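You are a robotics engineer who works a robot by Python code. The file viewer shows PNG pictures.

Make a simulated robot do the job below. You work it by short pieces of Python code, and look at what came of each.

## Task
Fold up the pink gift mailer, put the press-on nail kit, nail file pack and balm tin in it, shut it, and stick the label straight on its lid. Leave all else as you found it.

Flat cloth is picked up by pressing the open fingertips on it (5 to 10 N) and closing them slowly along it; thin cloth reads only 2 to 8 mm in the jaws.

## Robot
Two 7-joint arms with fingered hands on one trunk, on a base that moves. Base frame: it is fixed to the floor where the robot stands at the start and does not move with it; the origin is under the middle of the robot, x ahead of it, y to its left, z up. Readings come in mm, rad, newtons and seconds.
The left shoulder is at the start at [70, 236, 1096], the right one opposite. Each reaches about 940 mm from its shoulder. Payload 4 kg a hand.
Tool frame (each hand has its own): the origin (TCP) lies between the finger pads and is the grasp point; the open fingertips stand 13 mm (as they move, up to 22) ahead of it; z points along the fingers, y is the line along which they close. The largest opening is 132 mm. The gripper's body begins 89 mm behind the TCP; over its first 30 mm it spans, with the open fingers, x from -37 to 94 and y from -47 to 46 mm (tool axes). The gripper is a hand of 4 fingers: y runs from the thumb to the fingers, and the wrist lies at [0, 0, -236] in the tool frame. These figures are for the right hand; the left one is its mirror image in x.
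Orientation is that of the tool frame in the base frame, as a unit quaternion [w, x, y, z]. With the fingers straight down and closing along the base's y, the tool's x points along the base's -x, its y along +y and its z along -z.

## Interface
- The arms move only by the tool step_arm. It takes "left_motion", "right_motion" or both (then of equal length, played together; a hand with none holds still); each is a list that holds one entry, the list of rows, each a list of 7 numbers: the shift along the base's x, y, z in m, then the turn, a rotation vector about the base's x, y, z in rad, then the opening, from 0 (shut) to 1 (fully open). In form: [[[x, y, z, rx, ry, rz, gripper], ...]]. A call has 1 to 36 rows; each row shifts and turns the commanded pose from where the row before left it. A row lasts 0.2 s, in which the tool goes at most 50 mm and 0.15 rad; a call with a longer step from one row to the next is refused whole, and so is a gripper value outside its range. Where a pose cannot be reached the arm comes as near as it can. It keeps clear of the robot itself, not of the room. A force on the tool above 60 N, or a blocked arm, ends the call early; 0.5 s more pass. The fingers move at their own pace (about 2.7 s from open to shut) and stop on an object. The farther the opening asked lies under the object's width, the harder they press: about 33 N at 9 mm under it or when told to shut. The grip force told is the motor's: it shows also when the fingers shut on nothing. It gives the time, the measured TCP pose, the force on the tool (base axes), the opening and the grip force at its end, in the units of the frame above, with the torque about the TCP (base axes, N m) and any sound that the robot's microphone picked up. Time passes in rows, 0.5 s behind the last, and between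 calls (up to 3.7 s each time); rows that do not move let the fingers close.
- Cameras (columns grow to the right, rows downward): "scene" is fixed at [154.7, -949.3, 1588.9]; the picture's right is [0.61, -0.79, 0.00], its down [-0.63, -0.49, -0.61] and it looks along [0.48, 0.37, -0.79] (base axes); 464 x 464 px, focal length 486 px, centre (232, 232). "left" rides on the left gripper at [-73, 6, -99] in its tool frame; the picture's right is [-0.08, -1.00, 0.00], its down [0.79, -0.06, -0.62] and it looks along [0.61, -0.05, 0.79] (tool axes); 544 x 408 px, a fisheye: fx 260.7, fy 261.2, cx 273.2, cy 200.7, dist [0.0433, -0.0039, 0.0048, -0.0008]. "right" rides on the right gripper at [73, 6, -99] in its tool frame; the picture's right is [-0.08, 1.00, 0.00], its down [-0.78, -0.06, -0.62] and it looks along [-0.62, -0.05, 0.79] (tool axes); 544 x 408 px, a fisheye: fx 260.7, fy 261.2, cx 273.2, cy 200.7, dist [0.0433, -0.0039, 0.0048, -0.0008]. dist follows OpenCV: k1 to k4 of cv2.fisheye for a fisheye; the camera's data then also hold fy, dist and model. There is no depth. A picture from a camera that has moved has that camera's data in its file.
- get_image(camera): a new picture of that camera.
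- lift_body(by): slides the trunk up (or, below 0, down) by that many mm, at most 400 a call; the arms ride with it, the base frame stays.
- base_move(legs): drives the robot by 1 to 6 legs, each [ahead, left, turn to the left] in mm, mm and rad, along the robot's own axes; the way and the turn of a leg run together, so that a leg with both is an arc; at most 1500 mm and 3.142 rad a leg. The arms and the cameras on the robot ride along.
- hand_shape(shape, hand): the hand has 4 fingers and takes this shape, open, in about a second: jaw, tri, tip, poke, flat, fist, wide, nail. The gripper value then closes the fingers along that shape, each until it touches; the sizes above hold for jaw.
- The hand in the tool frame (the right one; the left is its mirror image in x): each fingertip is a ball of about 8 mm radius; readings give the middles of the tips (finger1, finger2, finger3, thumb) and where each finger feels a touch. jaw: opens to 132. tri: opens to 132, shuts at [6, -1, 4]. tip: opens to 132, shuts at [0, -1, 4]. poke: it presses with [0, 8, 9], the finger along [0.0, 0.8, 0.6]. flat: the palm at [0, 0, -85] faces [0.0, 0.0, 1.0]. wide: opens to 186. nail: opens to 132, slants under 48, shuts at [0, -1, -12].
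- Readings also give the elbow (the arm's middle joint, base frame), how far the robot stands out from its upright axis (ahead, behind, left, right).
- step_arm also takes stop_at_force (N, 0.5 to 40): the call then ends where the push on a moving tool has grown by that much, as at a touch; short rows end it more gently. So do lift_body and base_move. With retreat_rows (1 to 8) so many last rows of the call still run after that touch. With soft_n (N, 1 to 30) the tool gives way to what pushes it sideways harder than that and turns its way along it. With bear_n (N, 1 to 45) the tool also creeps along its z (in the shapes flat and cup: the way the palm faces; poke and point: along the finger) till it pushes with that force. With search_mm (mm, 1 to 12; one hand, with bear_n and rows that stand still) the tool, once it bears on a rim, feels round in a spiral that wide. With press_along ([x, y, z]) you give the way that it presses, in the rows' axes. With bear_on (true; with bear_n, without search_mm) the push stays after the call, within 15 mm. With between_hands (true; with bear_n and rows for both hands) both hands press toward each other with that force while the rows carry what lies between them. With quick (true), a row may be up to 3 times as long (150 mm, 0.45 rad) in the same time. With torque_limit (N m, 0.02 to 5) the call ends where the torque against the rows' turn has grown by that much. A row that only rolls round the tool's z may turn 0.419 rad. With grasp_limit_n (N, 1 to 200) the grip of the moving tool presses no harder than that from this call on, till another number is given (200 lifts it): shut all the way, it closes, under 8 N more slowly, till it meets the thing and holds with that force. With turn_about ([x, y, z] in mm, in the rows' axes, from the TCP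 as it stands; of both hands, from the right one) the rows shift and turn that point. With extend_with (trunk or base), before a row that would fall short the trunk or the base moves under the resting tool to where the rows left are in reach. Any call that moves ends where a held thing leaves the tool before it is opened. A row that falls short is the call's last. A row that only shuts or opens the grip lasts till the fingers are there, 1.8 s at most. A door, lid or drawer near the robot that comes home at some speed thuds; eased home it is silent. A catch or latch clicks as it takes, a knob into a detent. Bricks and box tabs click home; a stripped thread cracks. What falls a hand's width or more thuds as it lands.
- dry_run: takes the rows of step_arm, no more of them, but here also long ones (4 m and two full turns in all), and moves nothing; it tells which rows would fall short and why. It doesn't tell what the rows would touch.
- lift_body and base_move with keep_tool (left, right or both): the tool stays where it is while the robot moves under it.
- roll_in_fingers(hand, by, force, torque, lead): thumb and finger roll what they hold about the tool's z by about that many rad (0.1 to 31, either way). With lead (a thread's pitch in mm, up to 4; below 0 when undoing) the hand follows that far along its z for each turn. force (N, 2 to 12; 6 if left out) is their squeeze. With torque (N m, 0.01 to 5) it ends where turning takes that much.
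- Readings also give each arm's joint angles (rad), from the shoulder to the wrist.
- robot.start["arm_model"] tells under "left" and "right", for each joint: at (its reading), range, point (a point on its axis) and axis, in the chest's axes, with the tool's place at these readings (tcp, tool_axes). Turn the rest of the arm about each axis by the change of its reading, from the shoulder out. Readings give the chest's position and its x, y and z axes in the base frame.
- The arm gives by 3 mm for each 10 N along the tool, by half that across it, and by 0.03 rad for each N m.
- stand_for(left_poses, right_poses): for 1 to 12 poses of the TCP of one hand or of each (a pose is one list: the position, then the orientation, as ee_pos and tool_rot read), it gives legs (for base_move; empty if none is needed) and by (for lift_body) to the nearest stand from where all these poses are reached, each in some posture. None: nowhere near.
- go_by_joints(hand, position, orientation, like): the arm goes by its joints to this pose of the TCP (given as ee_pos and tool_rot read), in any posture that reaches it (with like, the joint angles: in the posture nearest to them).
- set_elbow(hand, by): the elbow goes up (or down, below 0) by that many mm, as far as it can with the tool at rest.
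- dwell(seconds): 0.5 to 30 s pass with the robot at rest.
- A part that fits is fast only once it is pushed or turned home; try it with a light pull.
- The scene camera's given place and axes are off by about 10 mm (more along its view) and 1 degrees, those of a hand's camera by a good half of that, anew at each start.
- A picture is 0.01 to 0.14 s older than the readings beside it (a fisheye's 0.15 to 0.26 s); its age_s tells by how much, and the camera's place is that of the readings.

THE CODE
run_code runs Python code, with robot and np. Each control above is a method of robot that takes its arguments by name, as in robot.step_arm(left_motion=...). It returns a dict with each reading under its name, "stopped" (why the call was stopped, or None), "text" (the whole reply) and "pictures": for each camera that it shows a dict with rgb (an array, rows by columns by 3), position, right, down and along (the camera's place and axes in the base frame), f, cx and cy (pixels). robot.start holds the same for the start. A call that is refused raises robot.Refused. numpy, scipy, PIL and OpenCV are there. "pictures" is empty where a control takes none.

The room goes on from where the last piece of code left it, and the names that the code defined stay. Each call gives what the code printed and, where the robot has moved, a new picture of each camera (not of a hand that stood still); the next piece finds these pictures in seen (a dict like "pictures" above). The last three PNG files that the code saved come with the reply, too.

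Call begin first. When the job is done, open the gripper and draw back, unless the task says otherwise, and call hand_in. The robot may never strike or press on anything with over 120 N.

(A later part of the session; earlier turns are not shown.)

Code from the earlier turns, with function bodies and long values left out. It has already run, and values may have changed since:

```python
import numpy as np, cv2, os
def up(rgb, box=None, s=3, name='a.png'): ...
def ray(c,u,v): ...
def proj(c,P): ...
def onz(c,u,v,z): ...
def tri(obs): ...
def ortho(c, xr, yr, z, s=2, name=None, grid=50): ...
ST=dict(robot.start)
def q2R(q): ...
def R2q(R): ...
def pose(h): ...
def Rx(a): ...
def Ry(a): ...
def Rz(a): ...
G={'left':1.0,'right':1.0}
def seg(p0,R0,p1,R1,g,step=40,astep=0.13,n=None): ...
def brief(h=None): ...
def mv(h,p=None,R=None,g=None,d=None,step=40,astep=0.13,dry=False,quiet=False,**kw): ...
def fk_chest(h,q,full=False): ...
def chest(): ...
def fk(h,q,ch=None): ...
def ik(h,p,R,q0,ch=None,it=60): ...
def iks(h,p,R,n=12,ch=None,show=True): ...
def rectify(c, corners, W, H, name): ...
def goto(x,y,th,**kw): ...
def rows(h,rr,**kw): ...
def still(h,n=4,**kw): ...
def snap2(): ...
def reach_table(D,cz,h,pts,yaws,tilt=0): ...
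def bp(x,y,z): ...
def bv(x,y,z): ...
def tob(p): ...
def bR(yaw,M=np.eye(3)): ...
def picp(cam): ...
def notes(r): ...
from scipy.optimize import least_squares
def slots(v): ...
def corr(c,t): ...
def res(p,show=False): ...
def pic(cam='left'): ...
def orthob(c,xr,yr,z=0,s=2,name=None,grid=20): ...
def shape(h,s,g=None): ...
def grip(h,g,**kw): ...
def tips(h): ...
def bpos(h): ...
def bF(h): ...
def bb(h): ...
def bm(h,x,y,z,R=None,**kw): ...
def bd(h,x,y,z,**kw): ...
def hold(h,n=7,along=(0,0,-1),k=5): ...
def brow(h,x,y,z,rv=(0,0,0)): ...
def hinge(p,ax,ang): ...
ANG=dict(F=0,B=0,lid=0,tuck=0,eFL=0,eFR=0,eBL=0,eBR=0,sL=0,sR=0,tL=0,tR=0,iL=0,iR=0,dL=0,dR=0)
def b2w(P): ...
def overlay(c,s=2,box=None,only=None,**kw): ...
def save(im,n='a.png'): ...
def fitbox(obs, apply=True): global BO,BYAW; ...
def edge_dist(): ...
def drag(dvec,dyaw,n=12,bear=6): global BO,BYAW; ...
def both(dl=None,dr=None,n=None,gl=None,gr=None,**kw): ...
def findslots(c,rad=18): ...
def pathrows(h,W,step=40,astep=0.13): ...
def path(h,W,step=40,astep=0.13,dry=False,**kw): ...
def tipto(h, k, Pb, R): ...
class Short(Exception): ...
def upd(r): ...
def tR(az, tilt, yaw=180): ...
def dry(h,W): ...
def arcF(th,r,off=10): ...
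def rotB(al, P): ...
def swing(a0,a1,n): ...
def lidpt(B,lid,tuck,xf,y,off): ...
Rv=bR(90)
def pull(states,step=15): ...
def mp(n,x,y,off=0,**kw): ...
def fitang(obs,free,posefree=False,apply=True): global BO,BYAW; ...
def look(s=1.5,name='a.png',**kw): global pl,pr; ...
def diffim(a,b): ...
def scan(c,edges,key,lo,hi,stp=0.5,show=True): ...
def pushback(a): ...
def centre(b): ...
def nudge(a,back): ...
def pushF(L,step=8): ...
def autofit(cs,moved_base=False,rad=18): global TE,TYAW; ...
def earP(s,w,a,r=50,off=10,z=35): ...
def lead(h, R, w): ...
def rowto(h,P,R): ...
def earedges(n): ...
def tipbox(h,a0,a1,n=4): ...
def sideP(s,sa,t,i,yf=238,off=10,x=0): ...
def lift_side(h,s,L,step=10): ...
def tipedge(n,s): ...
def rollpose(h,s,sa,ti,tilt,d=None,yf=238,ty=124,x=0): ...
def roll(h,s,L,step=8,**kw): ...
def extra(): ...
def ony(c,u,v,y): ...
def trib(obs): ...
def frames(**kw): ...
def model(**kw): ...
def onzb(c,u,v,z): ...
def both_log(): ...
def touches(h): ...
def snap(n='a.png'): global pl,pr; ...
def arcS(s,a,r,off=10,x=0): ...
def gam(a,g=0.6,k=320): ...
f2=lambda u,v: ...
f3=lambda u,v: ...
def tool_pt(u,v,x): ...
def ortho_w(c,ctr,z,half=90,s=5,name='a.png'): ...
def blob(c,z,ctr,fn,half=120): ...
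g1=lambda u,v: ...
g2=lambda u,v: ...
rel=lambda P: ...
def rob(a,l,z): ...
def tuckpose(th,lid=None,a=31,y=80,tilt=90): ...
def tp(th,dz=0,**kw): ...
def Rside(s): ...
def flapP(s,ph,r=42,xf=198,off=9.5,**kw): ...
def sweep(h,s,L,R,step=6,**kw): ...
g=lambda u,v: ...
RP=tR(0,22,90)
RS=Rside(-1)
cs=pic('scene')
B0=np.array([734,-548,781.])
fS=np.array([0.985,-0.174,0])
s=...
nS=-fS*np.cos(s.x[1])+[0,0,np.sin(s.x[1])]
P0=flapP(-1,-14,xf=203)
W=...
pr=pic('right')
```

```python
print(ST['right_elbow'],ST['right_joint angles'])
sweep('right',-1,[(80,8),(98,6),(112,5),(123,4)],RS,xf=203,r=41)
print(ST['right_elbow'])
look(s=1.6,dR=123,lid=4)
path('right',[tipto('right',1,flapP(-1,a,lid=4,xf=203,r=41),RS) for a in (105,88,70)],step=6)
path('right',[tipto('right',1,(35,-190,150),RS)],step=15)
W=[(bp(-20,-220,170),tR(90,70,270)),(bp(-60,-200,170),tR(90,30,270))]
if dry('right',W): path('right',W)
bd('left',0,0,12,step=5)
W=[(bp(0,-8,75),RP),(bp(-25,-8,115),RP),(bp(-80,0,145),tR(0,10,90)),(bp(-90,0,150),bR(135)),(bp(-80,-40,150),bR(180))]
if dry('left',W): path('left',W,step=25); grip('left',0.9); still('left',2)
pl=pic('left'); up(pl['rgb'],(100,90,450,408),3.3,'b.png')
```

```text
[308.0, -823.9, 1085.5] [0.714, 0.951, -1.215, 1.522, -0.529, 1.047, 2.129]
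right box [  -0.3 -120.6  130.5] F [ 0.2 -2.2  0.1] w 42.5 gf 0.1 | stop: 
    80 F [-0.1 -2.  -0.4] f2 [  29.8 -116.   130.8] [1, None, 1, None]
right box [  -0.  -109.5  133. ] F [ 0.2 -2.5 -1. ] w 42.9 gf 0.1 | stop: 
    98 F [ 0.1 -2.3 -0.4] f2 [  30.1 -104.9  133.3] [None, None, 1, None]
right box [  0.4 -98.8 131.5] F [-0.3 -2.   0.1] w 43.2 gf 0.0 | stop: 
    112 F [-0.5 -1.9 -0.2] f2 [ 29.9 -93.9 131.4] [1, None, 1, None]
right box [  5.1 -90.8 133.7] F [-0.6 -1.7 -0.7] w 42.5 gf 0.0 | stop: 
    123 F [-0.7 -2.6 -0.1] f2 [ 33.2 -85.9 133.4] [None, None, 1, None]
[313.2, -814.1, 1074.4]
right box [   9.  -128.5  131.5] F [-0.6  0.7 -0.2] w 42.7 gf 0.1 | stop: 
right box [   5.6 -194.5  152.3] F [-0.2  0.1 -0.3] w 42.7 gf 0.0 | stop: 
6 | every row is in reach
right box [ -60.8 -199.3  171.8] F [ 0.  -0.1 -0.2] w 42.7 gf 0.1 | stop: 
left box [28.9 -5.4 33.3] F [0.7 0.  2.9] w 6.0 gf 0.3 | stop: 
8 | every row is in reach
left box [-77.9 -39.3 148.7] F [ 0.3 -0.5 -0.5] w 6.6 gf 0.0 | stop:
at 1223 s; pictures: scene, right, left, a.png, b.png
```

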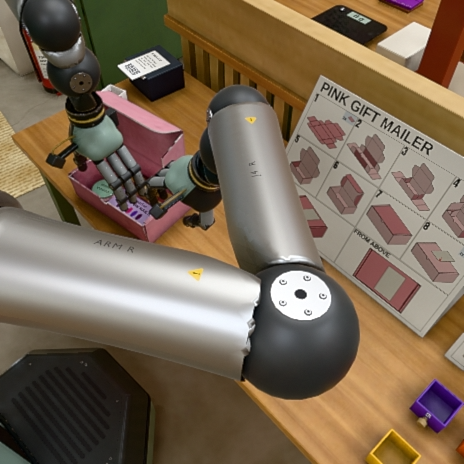

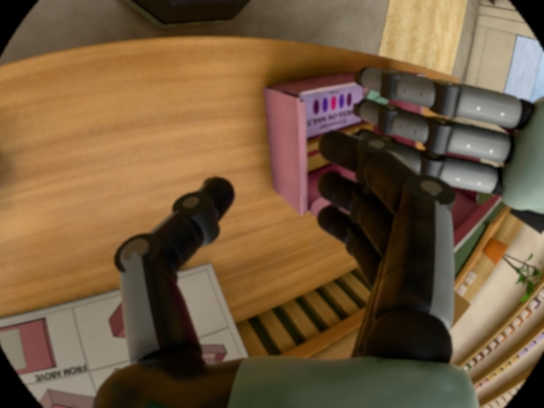

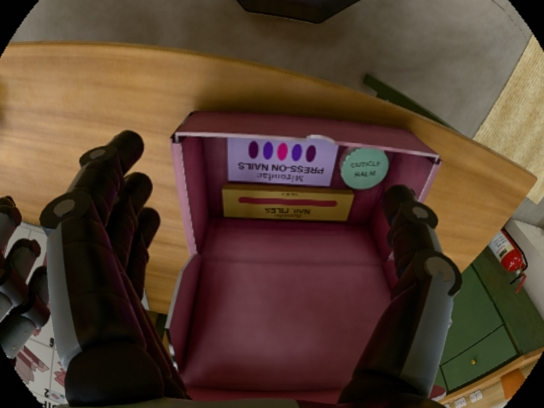

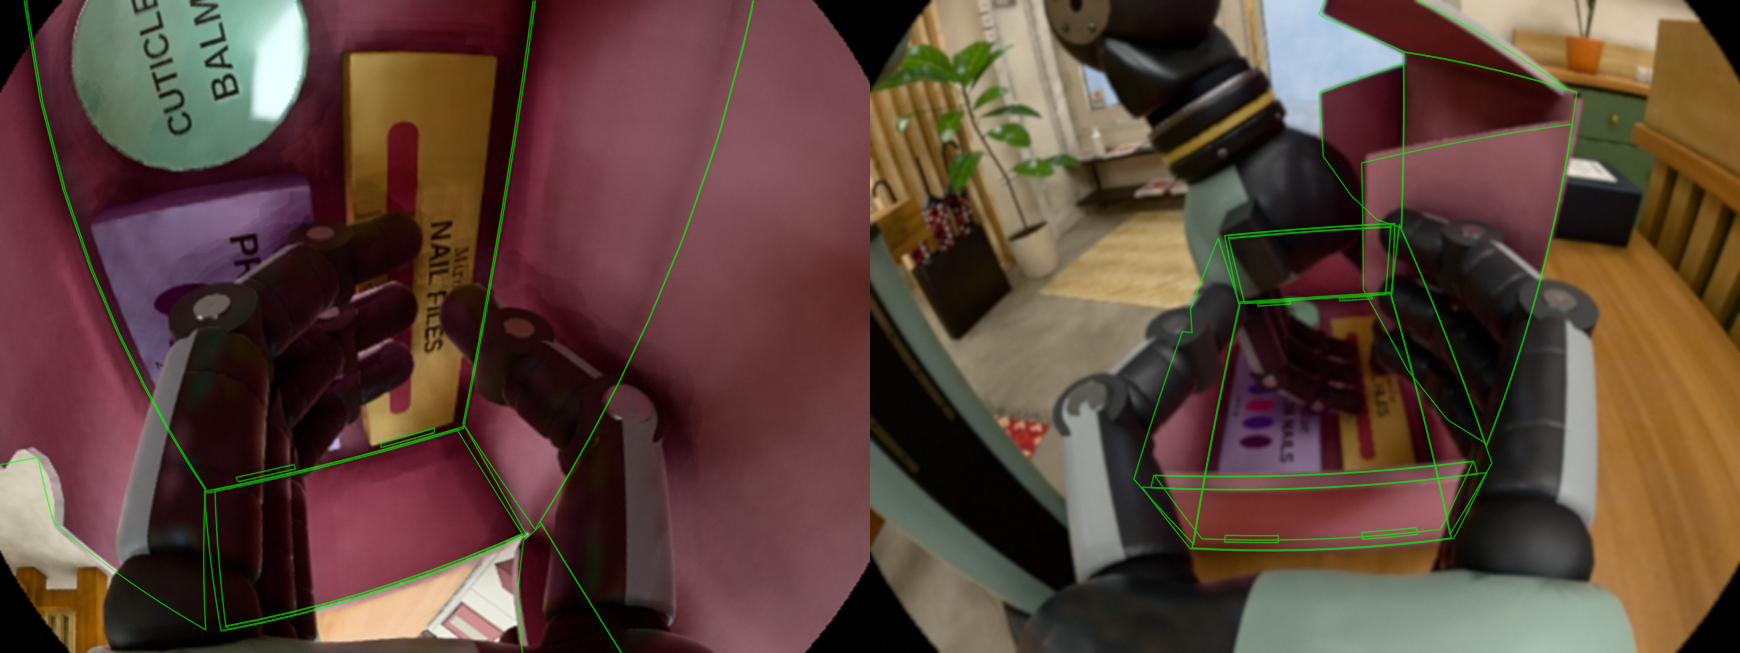

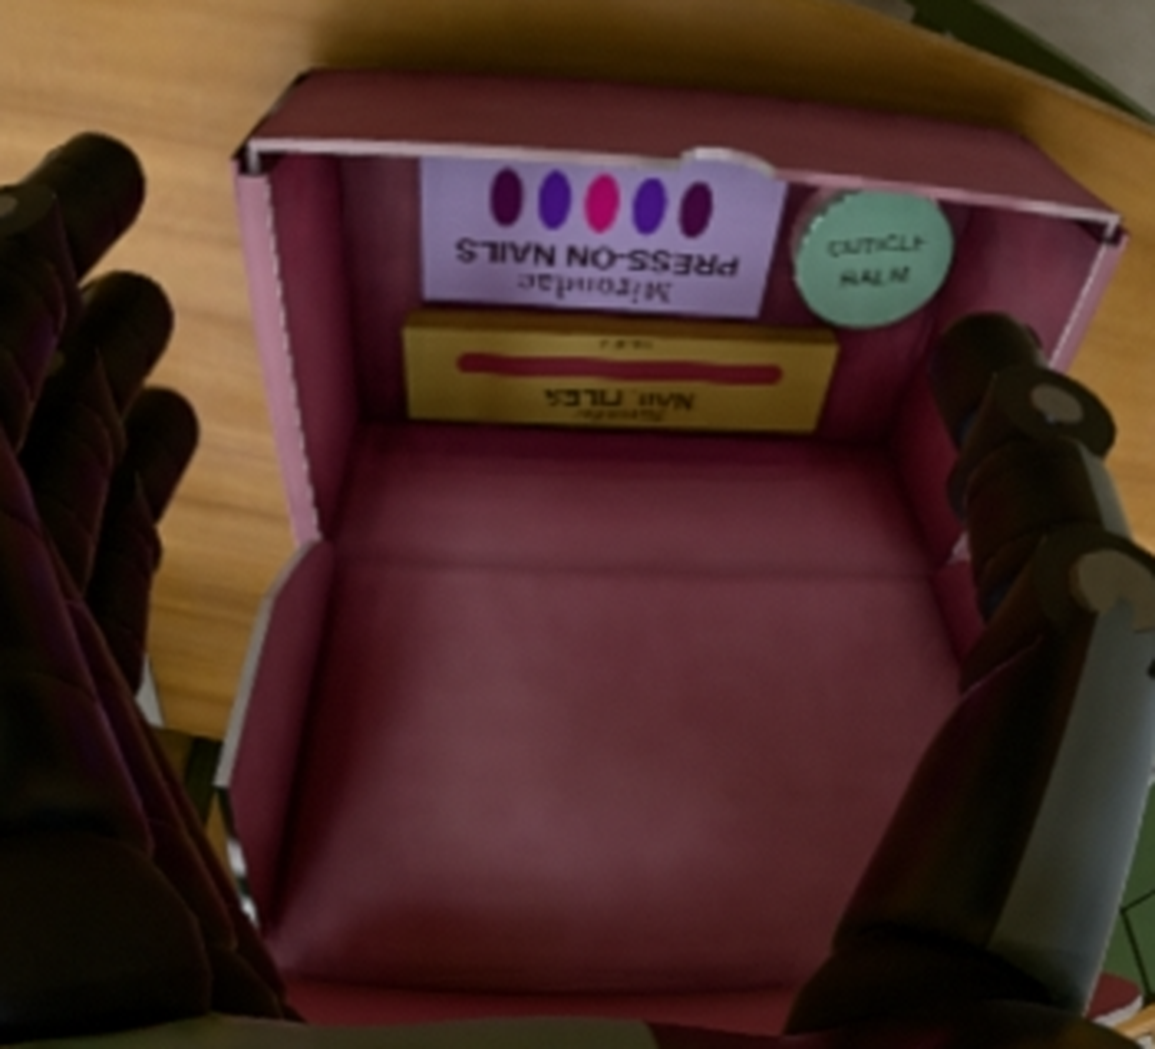

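```python
g=lambda u,v:(pl,100+u/3.3-.35,90+v/3.3-.35)
ANG['dR']=86
fitang([(*g(222,785),'dR',244,-161),(*g(267,598),'dR',197,-161),(*g(253,915),'dR',264,-102),(*g(248,146),'F',-137,-110.5),(*g(1118,217),'F',-137,110.5),(*g(303,72),'sR',-70,-113.3),(*g(1013,131),'sL',-70,113.3),(*g(236,160),'sR',-70,-182),(*g(1128,234),'sL',-70,182)],['dR','lid','F','sR'],posefree=True,apply=False)
save(overlay(pl,3.3,(100,90,450,408)))
```

```text
{'dR': np.float64(92.2), 'lid': np.float64(5.1), 'F': np.float64(85.4), 'sR': np.float64(91.2)} [ 585.2 -325.7   -0.4] res [-0.2 -2.8  0.7 -0.1  0.3 10.2 -2.6 -0.5  0.7  1.1  0.7 -1.9  1.1  0.
 -0.  -0.  -1.4  0.2]
at 1223 s; pictures: a.png
```

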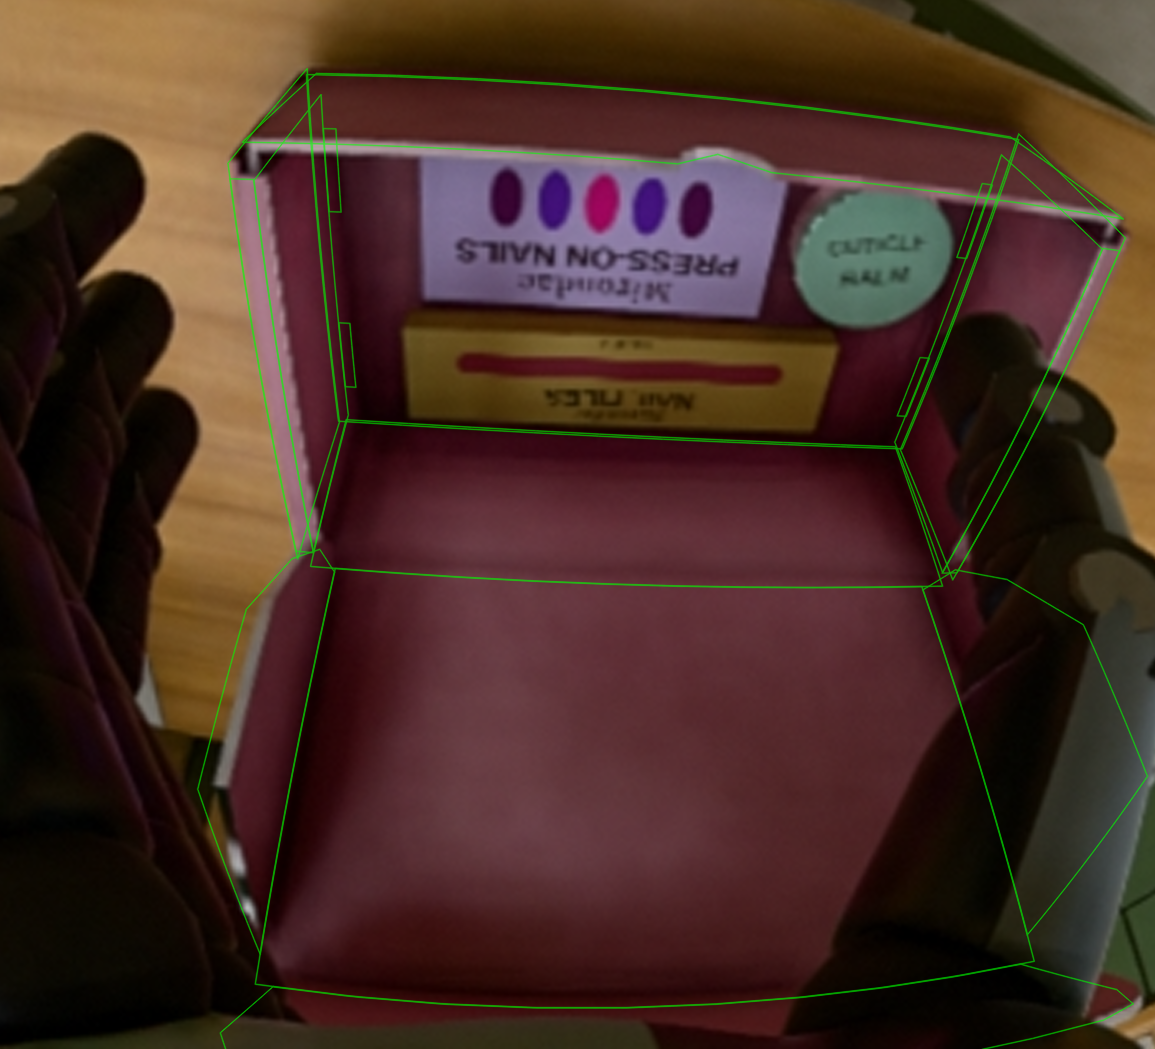

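```python
ANG.update(dR=91.5,lid=4,F=85,sR=91); BO=np.array([585.5,-325.5,783.]); BYAW=-0.4
RP=tR(0,22,90); G['left']=0.33
W=[(bp(-80,100,160),bR(180)),(bp(-60,200,170),tR(-90,30,270)),(bp(-20,220,170),tR(-90,70,270)),tipto('left',1,(35,180,140),Rside(1))]
if dry('left',W): path('left',W)
G['right']=0.05
W=[(bp(-75,-150,160),bR(0)),(bp(-80,-70,145),bR(45)),(bp(-75,-10,140),tR(0,10,90)),(bp(-25,-8,115),RP),(bp(0,-8,85),RP)]
if dry('right',W+[tipto('right',1,(21,-8,17),RP)]):
    path('right',W,step=25); path('right',[tipto('right',1,(21,-8,28),RP)],step=10,stop_at_force=3)
    bd('right',0,0,-16,step=3,stop_at_force=3); hold('right',20,k=8); print(tips('right'))
    RS=Rside(1)
    path('left',[tipto('left',1,flapP(1,68,xf=203,r=41),RS)],step=12,stop_at_force=3)
    sweep('left',1,[(90,4),(108,4),(120,4)],RS,xf=203,r=41)
    path('left',[tipto('left',1,flapP(1,a,lid=4,xf=203,r=41),RS) for a in (105,88,70)],step=6)
    path('left',[tipto('left',1,(35,190,150),RS)],step=15)
    W=[(bp(-20,220,170),tR(-90,70,270)),(bp(-60,200,170),tR(-90,30,270))]
    path('left',W)
    bd('right',0,0,12,step=5); 
    path('right',[(bp(0,-8,75),RP),(bp(-25,-8,115),RP),(bp(-75,-20,140),RP),(bp(-80,-130,150),Rv),(bp(-70,-230,160),bR(45))],step=25)
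    G['left']=0.9; path('left',[(bp(-70,105,150),bR(180))]); still('left',2)
    pl=pic('left'); save(overlay(pl,3.3,(150,100,400,408),dL=88)); up(pl['rgb'],(150,100,400,408),3.3,'b.png')
```

```text
11 | every row is in reach
left box [-32.8 183.9 139.9] F [-0.2 -0.5  0.1] w 44.0 gf 0.1 | stop: 
10 | every row is in reach
right box [ 0.3 -9.7 85.8] F [-0.1 -0.4  0.1] w 6.1 gf 0.2 | stop: 
right box [28.6 -8.7 38.1] F [-0.4 -0.4  0.1] w 6.1 gf 0.1 | stop: 
right box [28.5 -8.2 28.2] F [0.4 0.  0.8] w 6.6 gf 0.1 | stop: stopped in row 6 (right hand): the force on the tool changed by as muc
right box [29.  -7.8 25.9] F [-3.  -0.4 17.3] w 6.6 gf 0.1 | stop: 
[[ 21.4 -30.6  17. ]
 [ 21.8  -8.3  17.2]
 [ 21.2  15.7  17.2]
 [ 41.7  -8.   28.3]]
left box [  9.1 127.5 134. ] F [-0.3 -0.1 -0.2] w 44.0 gf 0.1 | stop: 
left box [  2.5 114.7 134.2] F [-0.   0.4  0.8] w 43.9 gf 0.1 | stop: 
    90 F [0.1 0.9 0.2] f2 [ 33.2 110.  133.1] [None, 1, None, None]
left box [ -0.6 102.1 135.6] F [ 1.2  2.6 -0.2] w 43.7 gf 0.0 | stop: 
    108 F [0.3 1.1 0.3] f2 [ 28.6  96.8 135.5] [1, None, None, None]
left box [  6.1  94.9 131.4] F [-1.3  2.6  1.5] w 43.9 gf 0.1 | stop: 
    120 F [-1.   1.8  0.9] f2 [ 36.   89.6 131.5] [1, 1, 1, None]
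left box [  7.  129.1 132.9] F [-0.2  0.1 -0.6] w 43.9 gf 0.0 | stop: 
left box [  5.1 194.3 149.9] F [ 0.1 -0.3 -1. ] w 43.9 gf 0.0 | stop: 
left box [-59.6 200.1 169.8] F [-0.8  0.3 -0.4] w 43.9 gf 0.0 | stop: 
right box [30.4 -7.6 31.6] F [0.4 0.2 3.1] w 7.9 gf 0.2 | stop: 
right box [ -71.5 -232.1  158.3] F [-0.5 -0.   0.2] w 6.8 gf 0.0 | stop: 
left box [-69.8 105.6 147.9] F [-0.1  0.7 -0.1] w 119.2 gf 0.1 | stop:
at 1267 s; pictures: scene, right, left, a.png, b.png
```

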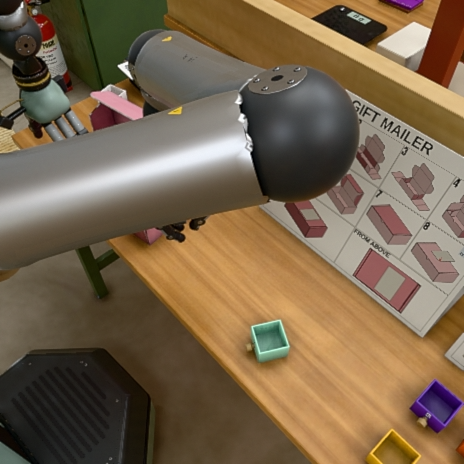

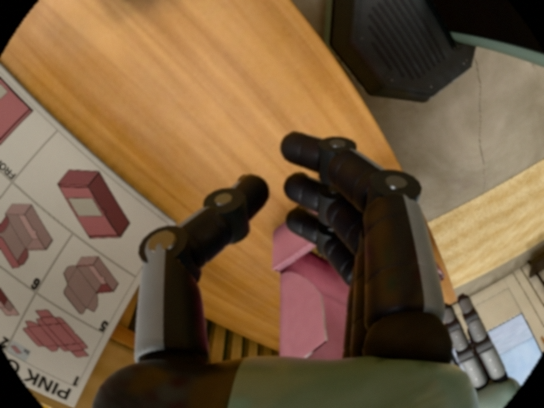

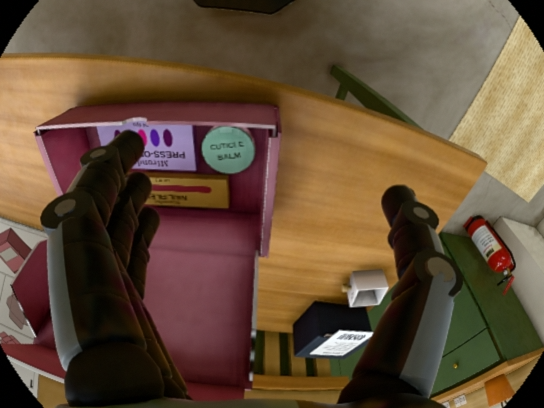

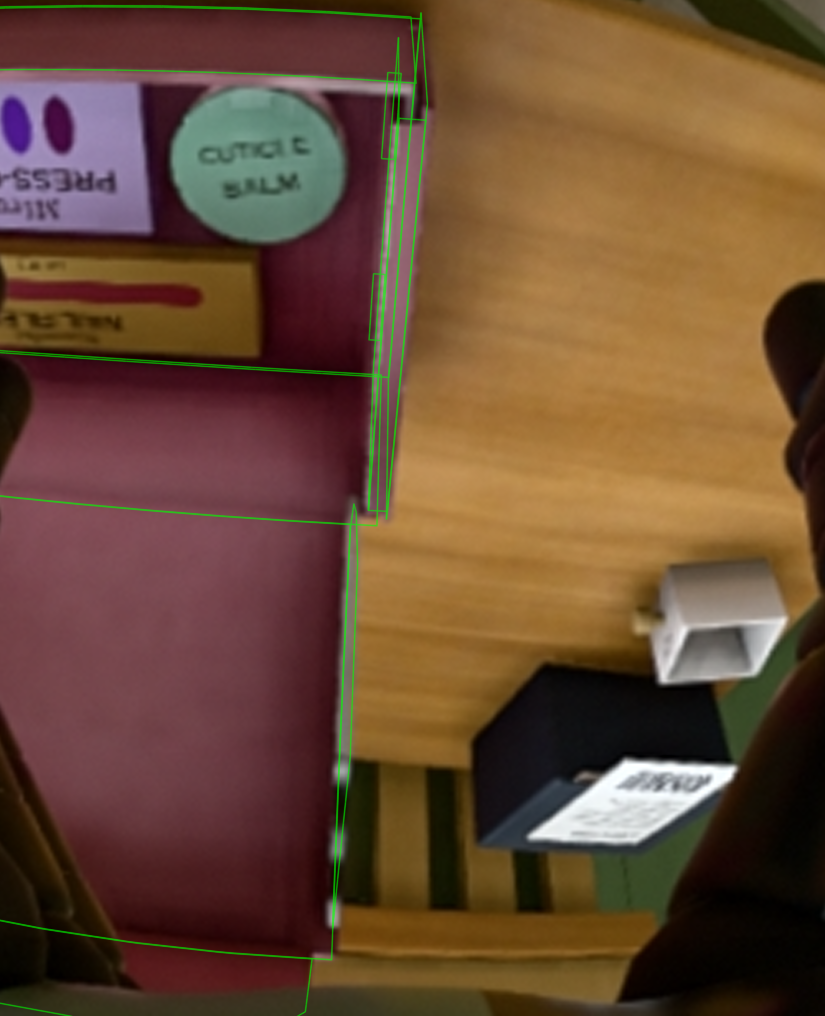

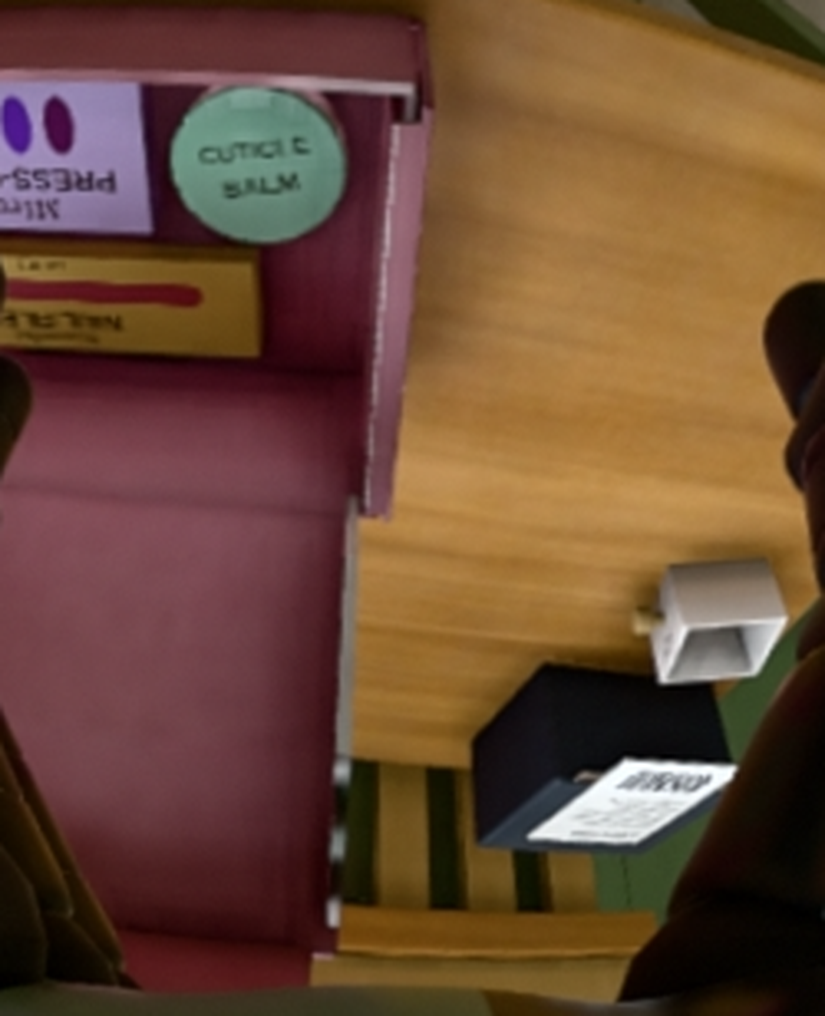

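```python
ANG.update(dL=89,lid=4,tuck=63)
def lidang(de): return 180-de-ANG['B']      # lid crease angle for a lid that stands de above level
def vpose(de,th,l=40,a=36,y=-5,d=None,phi=None,off=10):
    kw=dict(lid=lidang(de),tuck=th)
    Pt=mp('lid',272-l,y,-off,**kw); Pf=mp('tuck',272+a,y,-off,**kw); v=Pf-Pt
    if d is None: d=np.linalg.norm(v)
    if phi is None: phi=np.degrees(np.arctan2(-v[2],-v[0]))
    R=tR(0,phi,90); g=float(np.clip((d-16.5)/131,0,1))
    return (bp(*Pt)-R@np.array([0,-d/2-0.6,4]),R,g)
PL=[vpose(100,63,d=115,phi=0),vpose(88,63,d=115,phi=0),vpose(75,63,d=115,phi=0),vpose(60,63,d=120,phi=0),vpose(47,63,d=120,phi=0),vpose(45,60),vpose(40,75),vpose(35,87),vpose(30,98),vpose(20,96)]
for w in PL: print(tob(w[0]).round(),round(np.degrees(np.arcsin((Rz(BYAW).T@w[1])[0,2]))),round(w[2],2))
W0=[(bp(-60,100,250),bR(135)),(bp(-20,40,290),Rv),(bp(40,-5,285),bR(90),PL[0][2])]
dry('left',W0+PL)
RH=tR(90,68,270); G['right']=0.09
W=[(bp(-40,-220,150),bR(0)),(bp(0,-200,120),tR(90,45,270)),tipto('right',1,(5,-135,92),RH)]
if dry('right',W): path('right',W); path('right',[tipto('right',1,(5,-124,83),RH)],step=6,stop_at_force=3); still('right',2)
print(tips('right')); pr=pic('right'); save(overlay(pr,2))
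```

```text
[ 40.  -5. 163.] 0 0.75
[ 21.  -5. 166.] 0 0.75
[ -1.  -5. 165.] 0 0.75
[-27.  -5. 158.] 0 0.79
[-45.  -5. 147.] 0 0.79
[-22.  -5. 155.] -17 0.44
[-29.  -5. 142.] -4 0.42
[-34.  -5. 129.] 6 0.39
[-36.  -5. 117.] 16 0.36
[-44.  -5.  98.] 25 0.36
17 | every row is in reach
6 | every row is in reach
right box [   3.6 -143.1   81.1] F [0.6 0.9 0.3] w 11.9 gf 0.1 | stop: 
right box [   3.8 -132.6   72.8] F [ 0.1 -0.6 -0.6] w 11.9 gf 0.0 | stop: 
[[ -18.5 -122.4   83.9]
 [   4.6 -123.5   83.7]
 [  27.1 -122.8   83.7]
 [   4.5 -134.9   56.5]]
at 1274 s; pictures: scene, right, a.png
```

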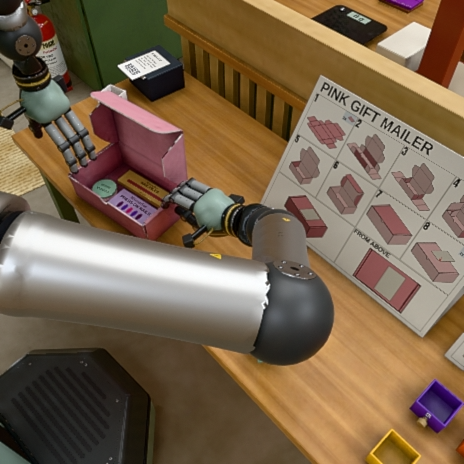

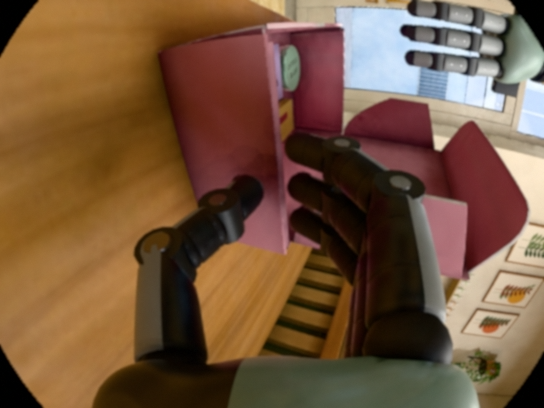

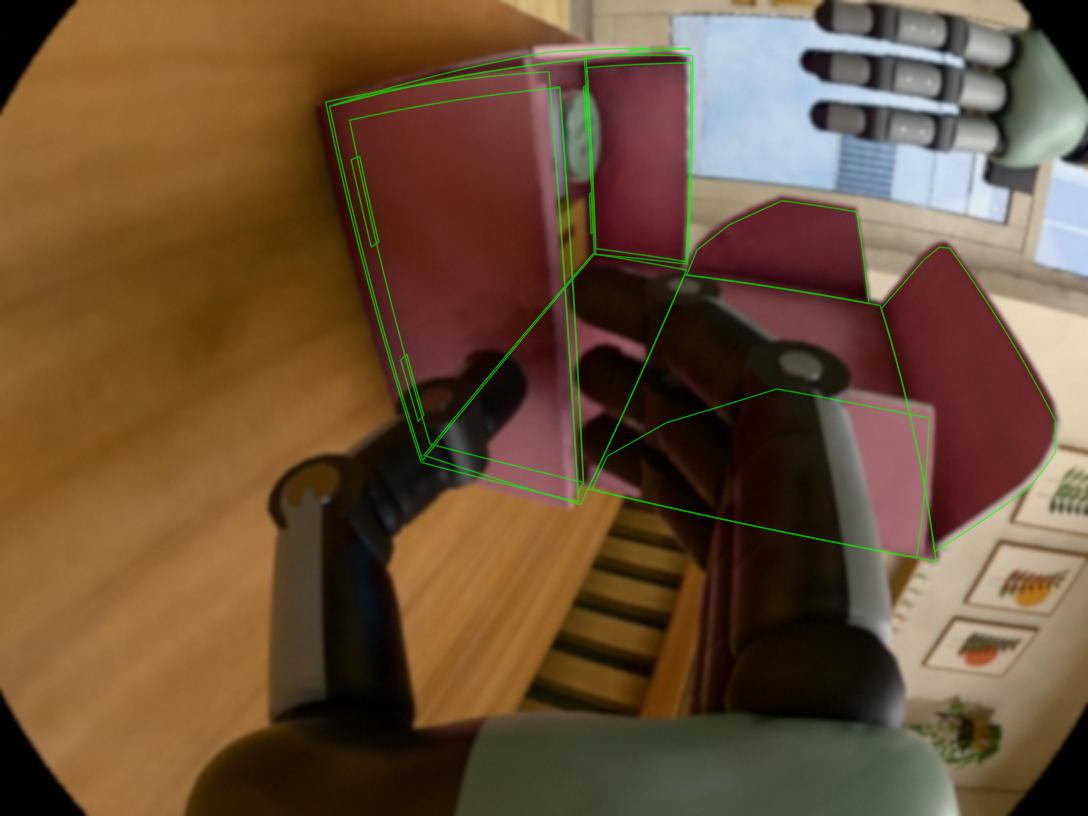

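```python
path('right',[tipto('right',1,(5,-115,83),RH)],step=3,stop_at_force=2); still('right',2); print(tips('right'))
hold('right',8,k=10); touches('right'); print(tips('right'))
pr=pic('right'); up(pr['rgb'],(150,20,400,300),4)
```

```text
right box [   3.8 -123.6   72.4] F [ 0.8  0.4 -0.1] w 11.9 gf 0.0 | stop: 
[[ -18.4 -113.6   83.6]
 [   4.7 -114.8   83.5]
 [  27.2 -114.1   83.6]
 [   4.7 -126.    56.2]]
right box [   5.4 -123.8   62.7] F [ 0.4 -0.8  4.5] w 12.1 gf 0.1 | stop: 
right 0 touch [ -17.9 -111.5   68.7] dir [-0.02  0.27 -0.96] r 6.1
right 1 touch [   5.  -110.6   68.8] dir [-0.06  0.35 -0.94] r 6.3
right 2 touch [  28.6 -110.9   68.4] dir [ 0.1   0.29 -0.95] r 6.5
[[ -17.8 -113.2   74.6]
 [   5.3 -112.8   74.7]
 [  27.9 -112.8   74.6]
 [   5.3 -126.3   46.7]]
at 1278 s; pictures: scene, right, a.png
```

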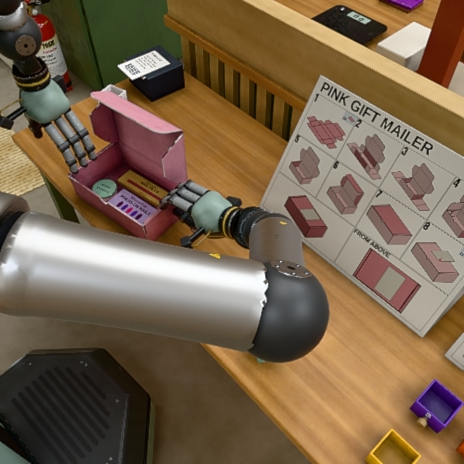

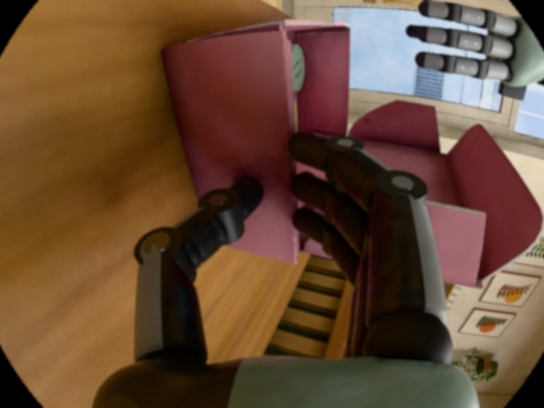

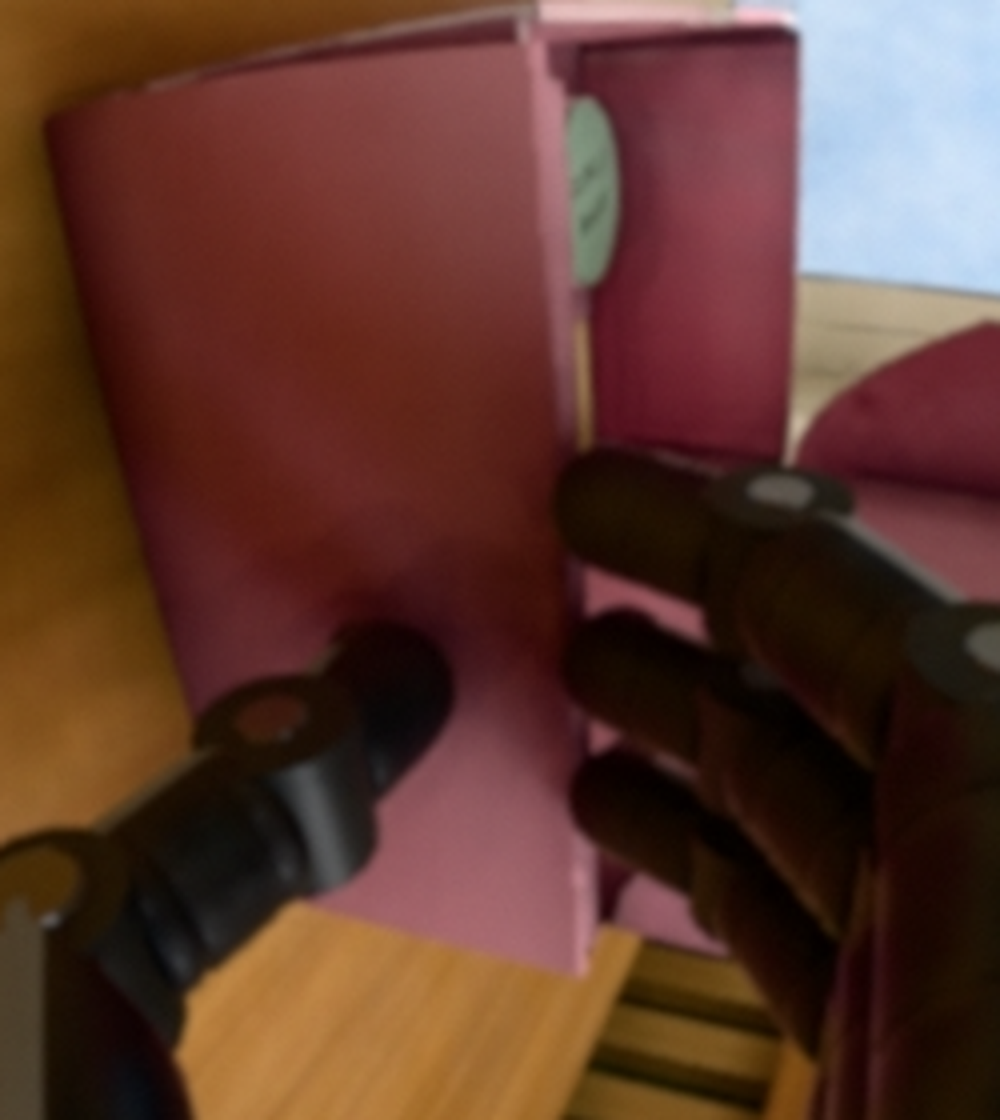

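```python
hold('right',24,k=10); touches('right'); print(tips('right')); extra()
G['left']=PL[0][2]
W0=[(bp(-70,120,240),bR(135)),(bp(-30,50,290),bR(90)),(bp(40,-5,285),bR(90))]
if dry('left',W0+PL[:1]): path('left',W0); still('left',2); look(s=1.6); bb('right')
```

```text
right box [   5.5 -124.9   61.5] F [-1.8 -3.6 22.5] w 12.0 gf 0.0 | stop: 
right 0 touch [ -18.4 -112.9   67.8] dir [-0.09  0.29 -0.95] r 5.9
right 1 touch [   4.9 -112.4   67.3] dir [-0.07  0.25 -0.97] r 6.6
right 2 touch [  27.5 -112.6   68.8] dir [-0.1   0.43 -0.9 ] r 4.7
[[ -17.8 -114.6   73.4]
 [   5.3 -114.1   73.7]
 [  28.  -114.6   73. ]
 [   5.5 -127.2   45.5]]
[]
7 | every row is in reach
left box [ 39.2  -3.2 284.4] F [0.4 0.4 0.6] w 99.7 gf 0.1 | stop: 
right box [   5.6 -125.    61.7] F [-1.7 -2.4 22.7] w 12.3 gf 0.1 | stop:
at 1285 s; pictures: scene, left, a.png
```

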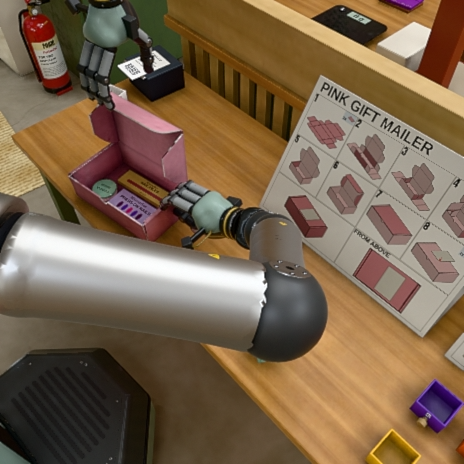

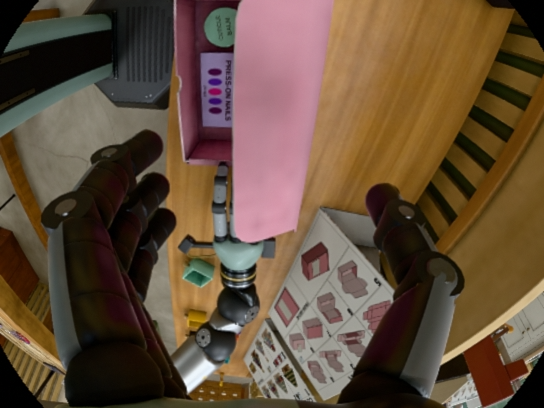

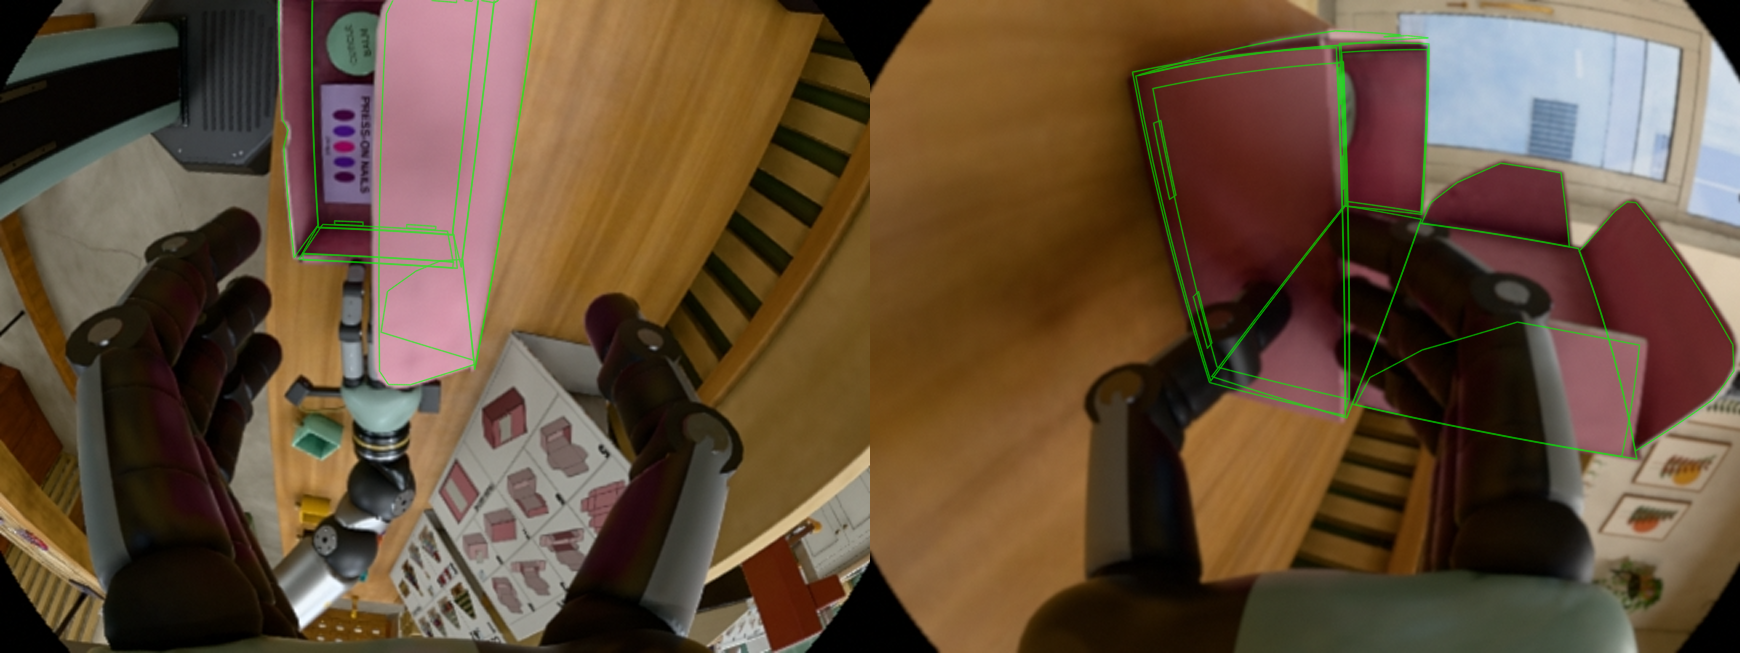

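```python
def vgo(de,th,step=6,lim=7,**kw):
    r=path('left',[vpose(de,th,**kw)],step=step,astep=0.06); still('left',3)
    print('   ',de,th,'F',bF('left'),'th',tips('left')[3],'f2',tips('left')[1],[None if t is None else 1 for t in (ST.get('left_touch') or [])],'| R',bF('right'),bpos('right'))
    return not r['stopped'] and np.linalg.norm(bF('left'))<lim
r=path('left',[vpose(98,63,d=115,phi=0,l=28)],step=12,stop_at_force=3)
if not r['stopped']:
    for de,l in [(88,28),(78,30),(68,33),(60,36)]:
        if not vgo(de,63,d=118,phi=0,l=l): break
look(s=1.6,lid=lidang(de))
```

```text
left box [ 36.6  -7.6 176.5] F [1.1 0.3 0. ] w 99.7 gf 0.1 | stop: 
left box [ 20.3  -4.7 179.3] F [-0.7  0.1 -0.8] w 102.4 gf 0.1 | stop: 
    88 63 F [ 0.3  0.  -0.2] th [ 81.8  -4.5 175.3] f2 [-38.5  -5.1 174.1] [] | R [-1.3 -2.9 22.7] [   5.7 -125.4   61.7]
left box [  1.9  -5.2 174.2] F [ 1.6 -0.8 -0.6] w 102.9 gf 0.0 | stop: 
    78 63 F [1.3 0.6 0.2] th [ 63.1  -4.7 170.2] f2 [-57.4  -5.4 168.4] [None, None, None, 1] | R [-1.9 -3.2 22.9] [   5.8 -125.3   61.8]
left box [-16.   -3.8 169.1] F [1.9 0.5 1.6] w 102.9 gf 0.1 | stop: 
    68 63 F [2.  0.  1.3] th [ 45.3  -4.4 165.5] f2 [-74.8  -3.6 163.5] [None, None, None, 1] | R [-1.6 -3.1 22.4] [   6.2 -124.5   61.6]
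left box [-28.3  -4.  163.2] F [ 2.2 -0.5  2.4] w 102.9 gf 0.0 | stop: 
    60 63 F [1.5 0.1 2.8] th [ 32.2  -2.7 159.2] f2 [-87.7  -4.3 158. ] [None, None, None, 1] | R [-1.2 -4.1 24.4] [   6.2 -124.6   61.4]
at 1298 s; pictures: scene, left, a.png
```

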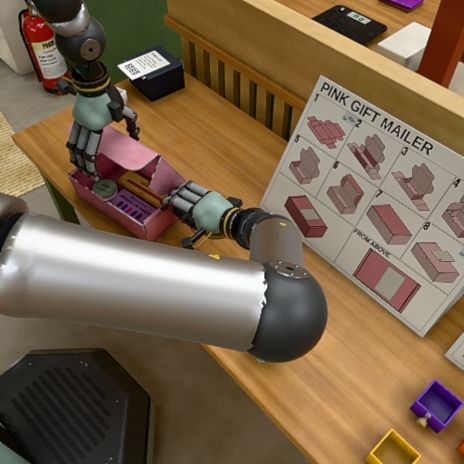

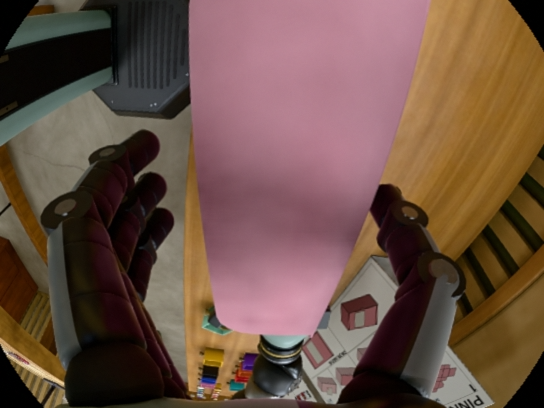

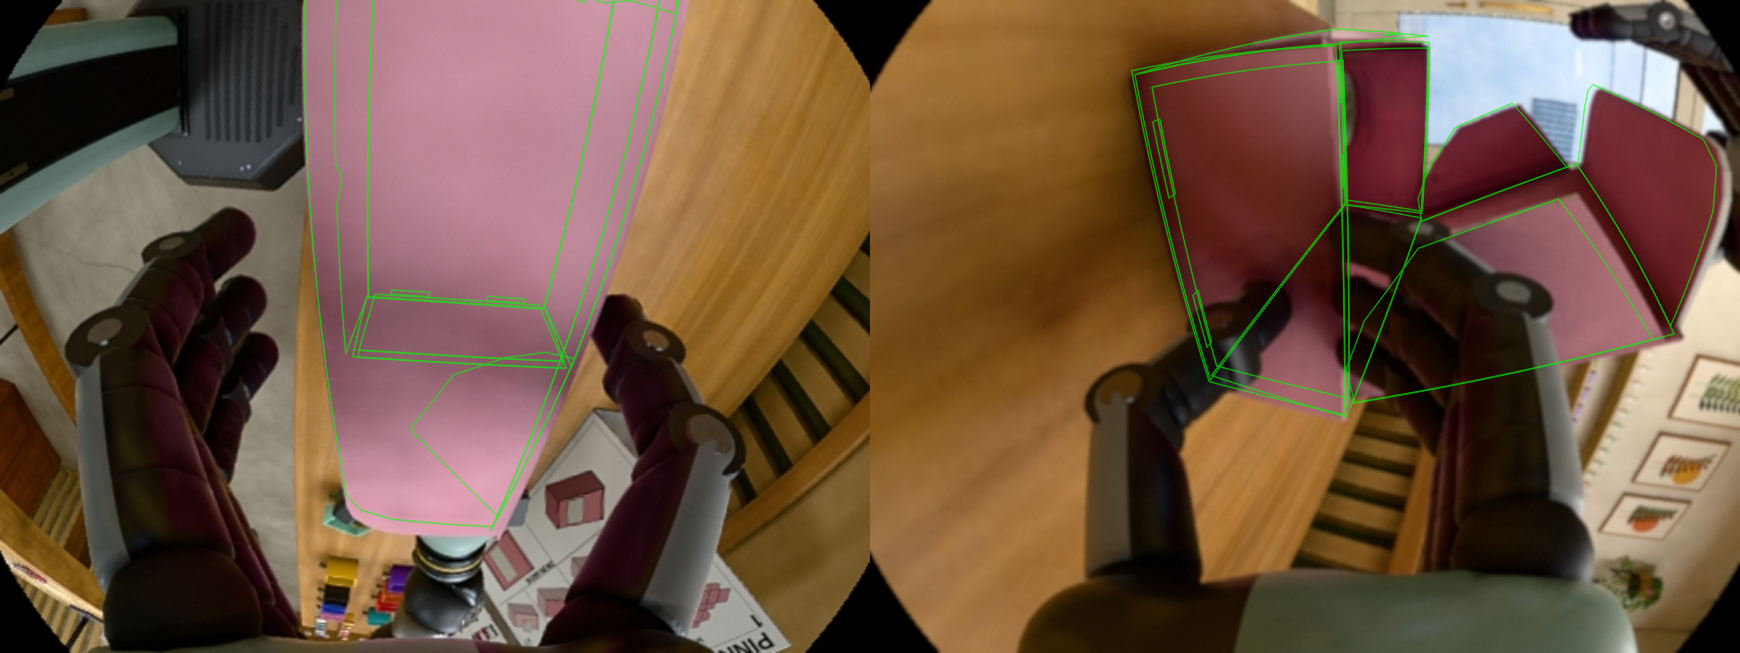

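```python
up(pr['rgb'],(280,0,544,280),3.6,'a.png')
k=1.6; q=lambda u,v:(pr,(u-870)/k-.2,v/k-.2)
ANG['lid']=lidang(62)
fitang([(*q(1580,167),'lid',272,102),(*q(1520,104),'dL',244,161),(*q(1457,128),'dL',197,161),(*q(1683,336),'lid',272,-102),(*q(1577,194),'dR',244,-161),(*q(1594,87),'tuck',333,80)],['B','lid','tuck'],apply=False)
```

```text
{'B': np.float64(90.1), 'lid': np.float64(27.1), 'tuck': np.float64(67.6)}  res [-0.2 -1.1 -0.4 -1.5  2.  -2.9 -1.6  0.5 -0.5  1.4  0.  -0.4]
at 1298 s; pictures: a.png
```

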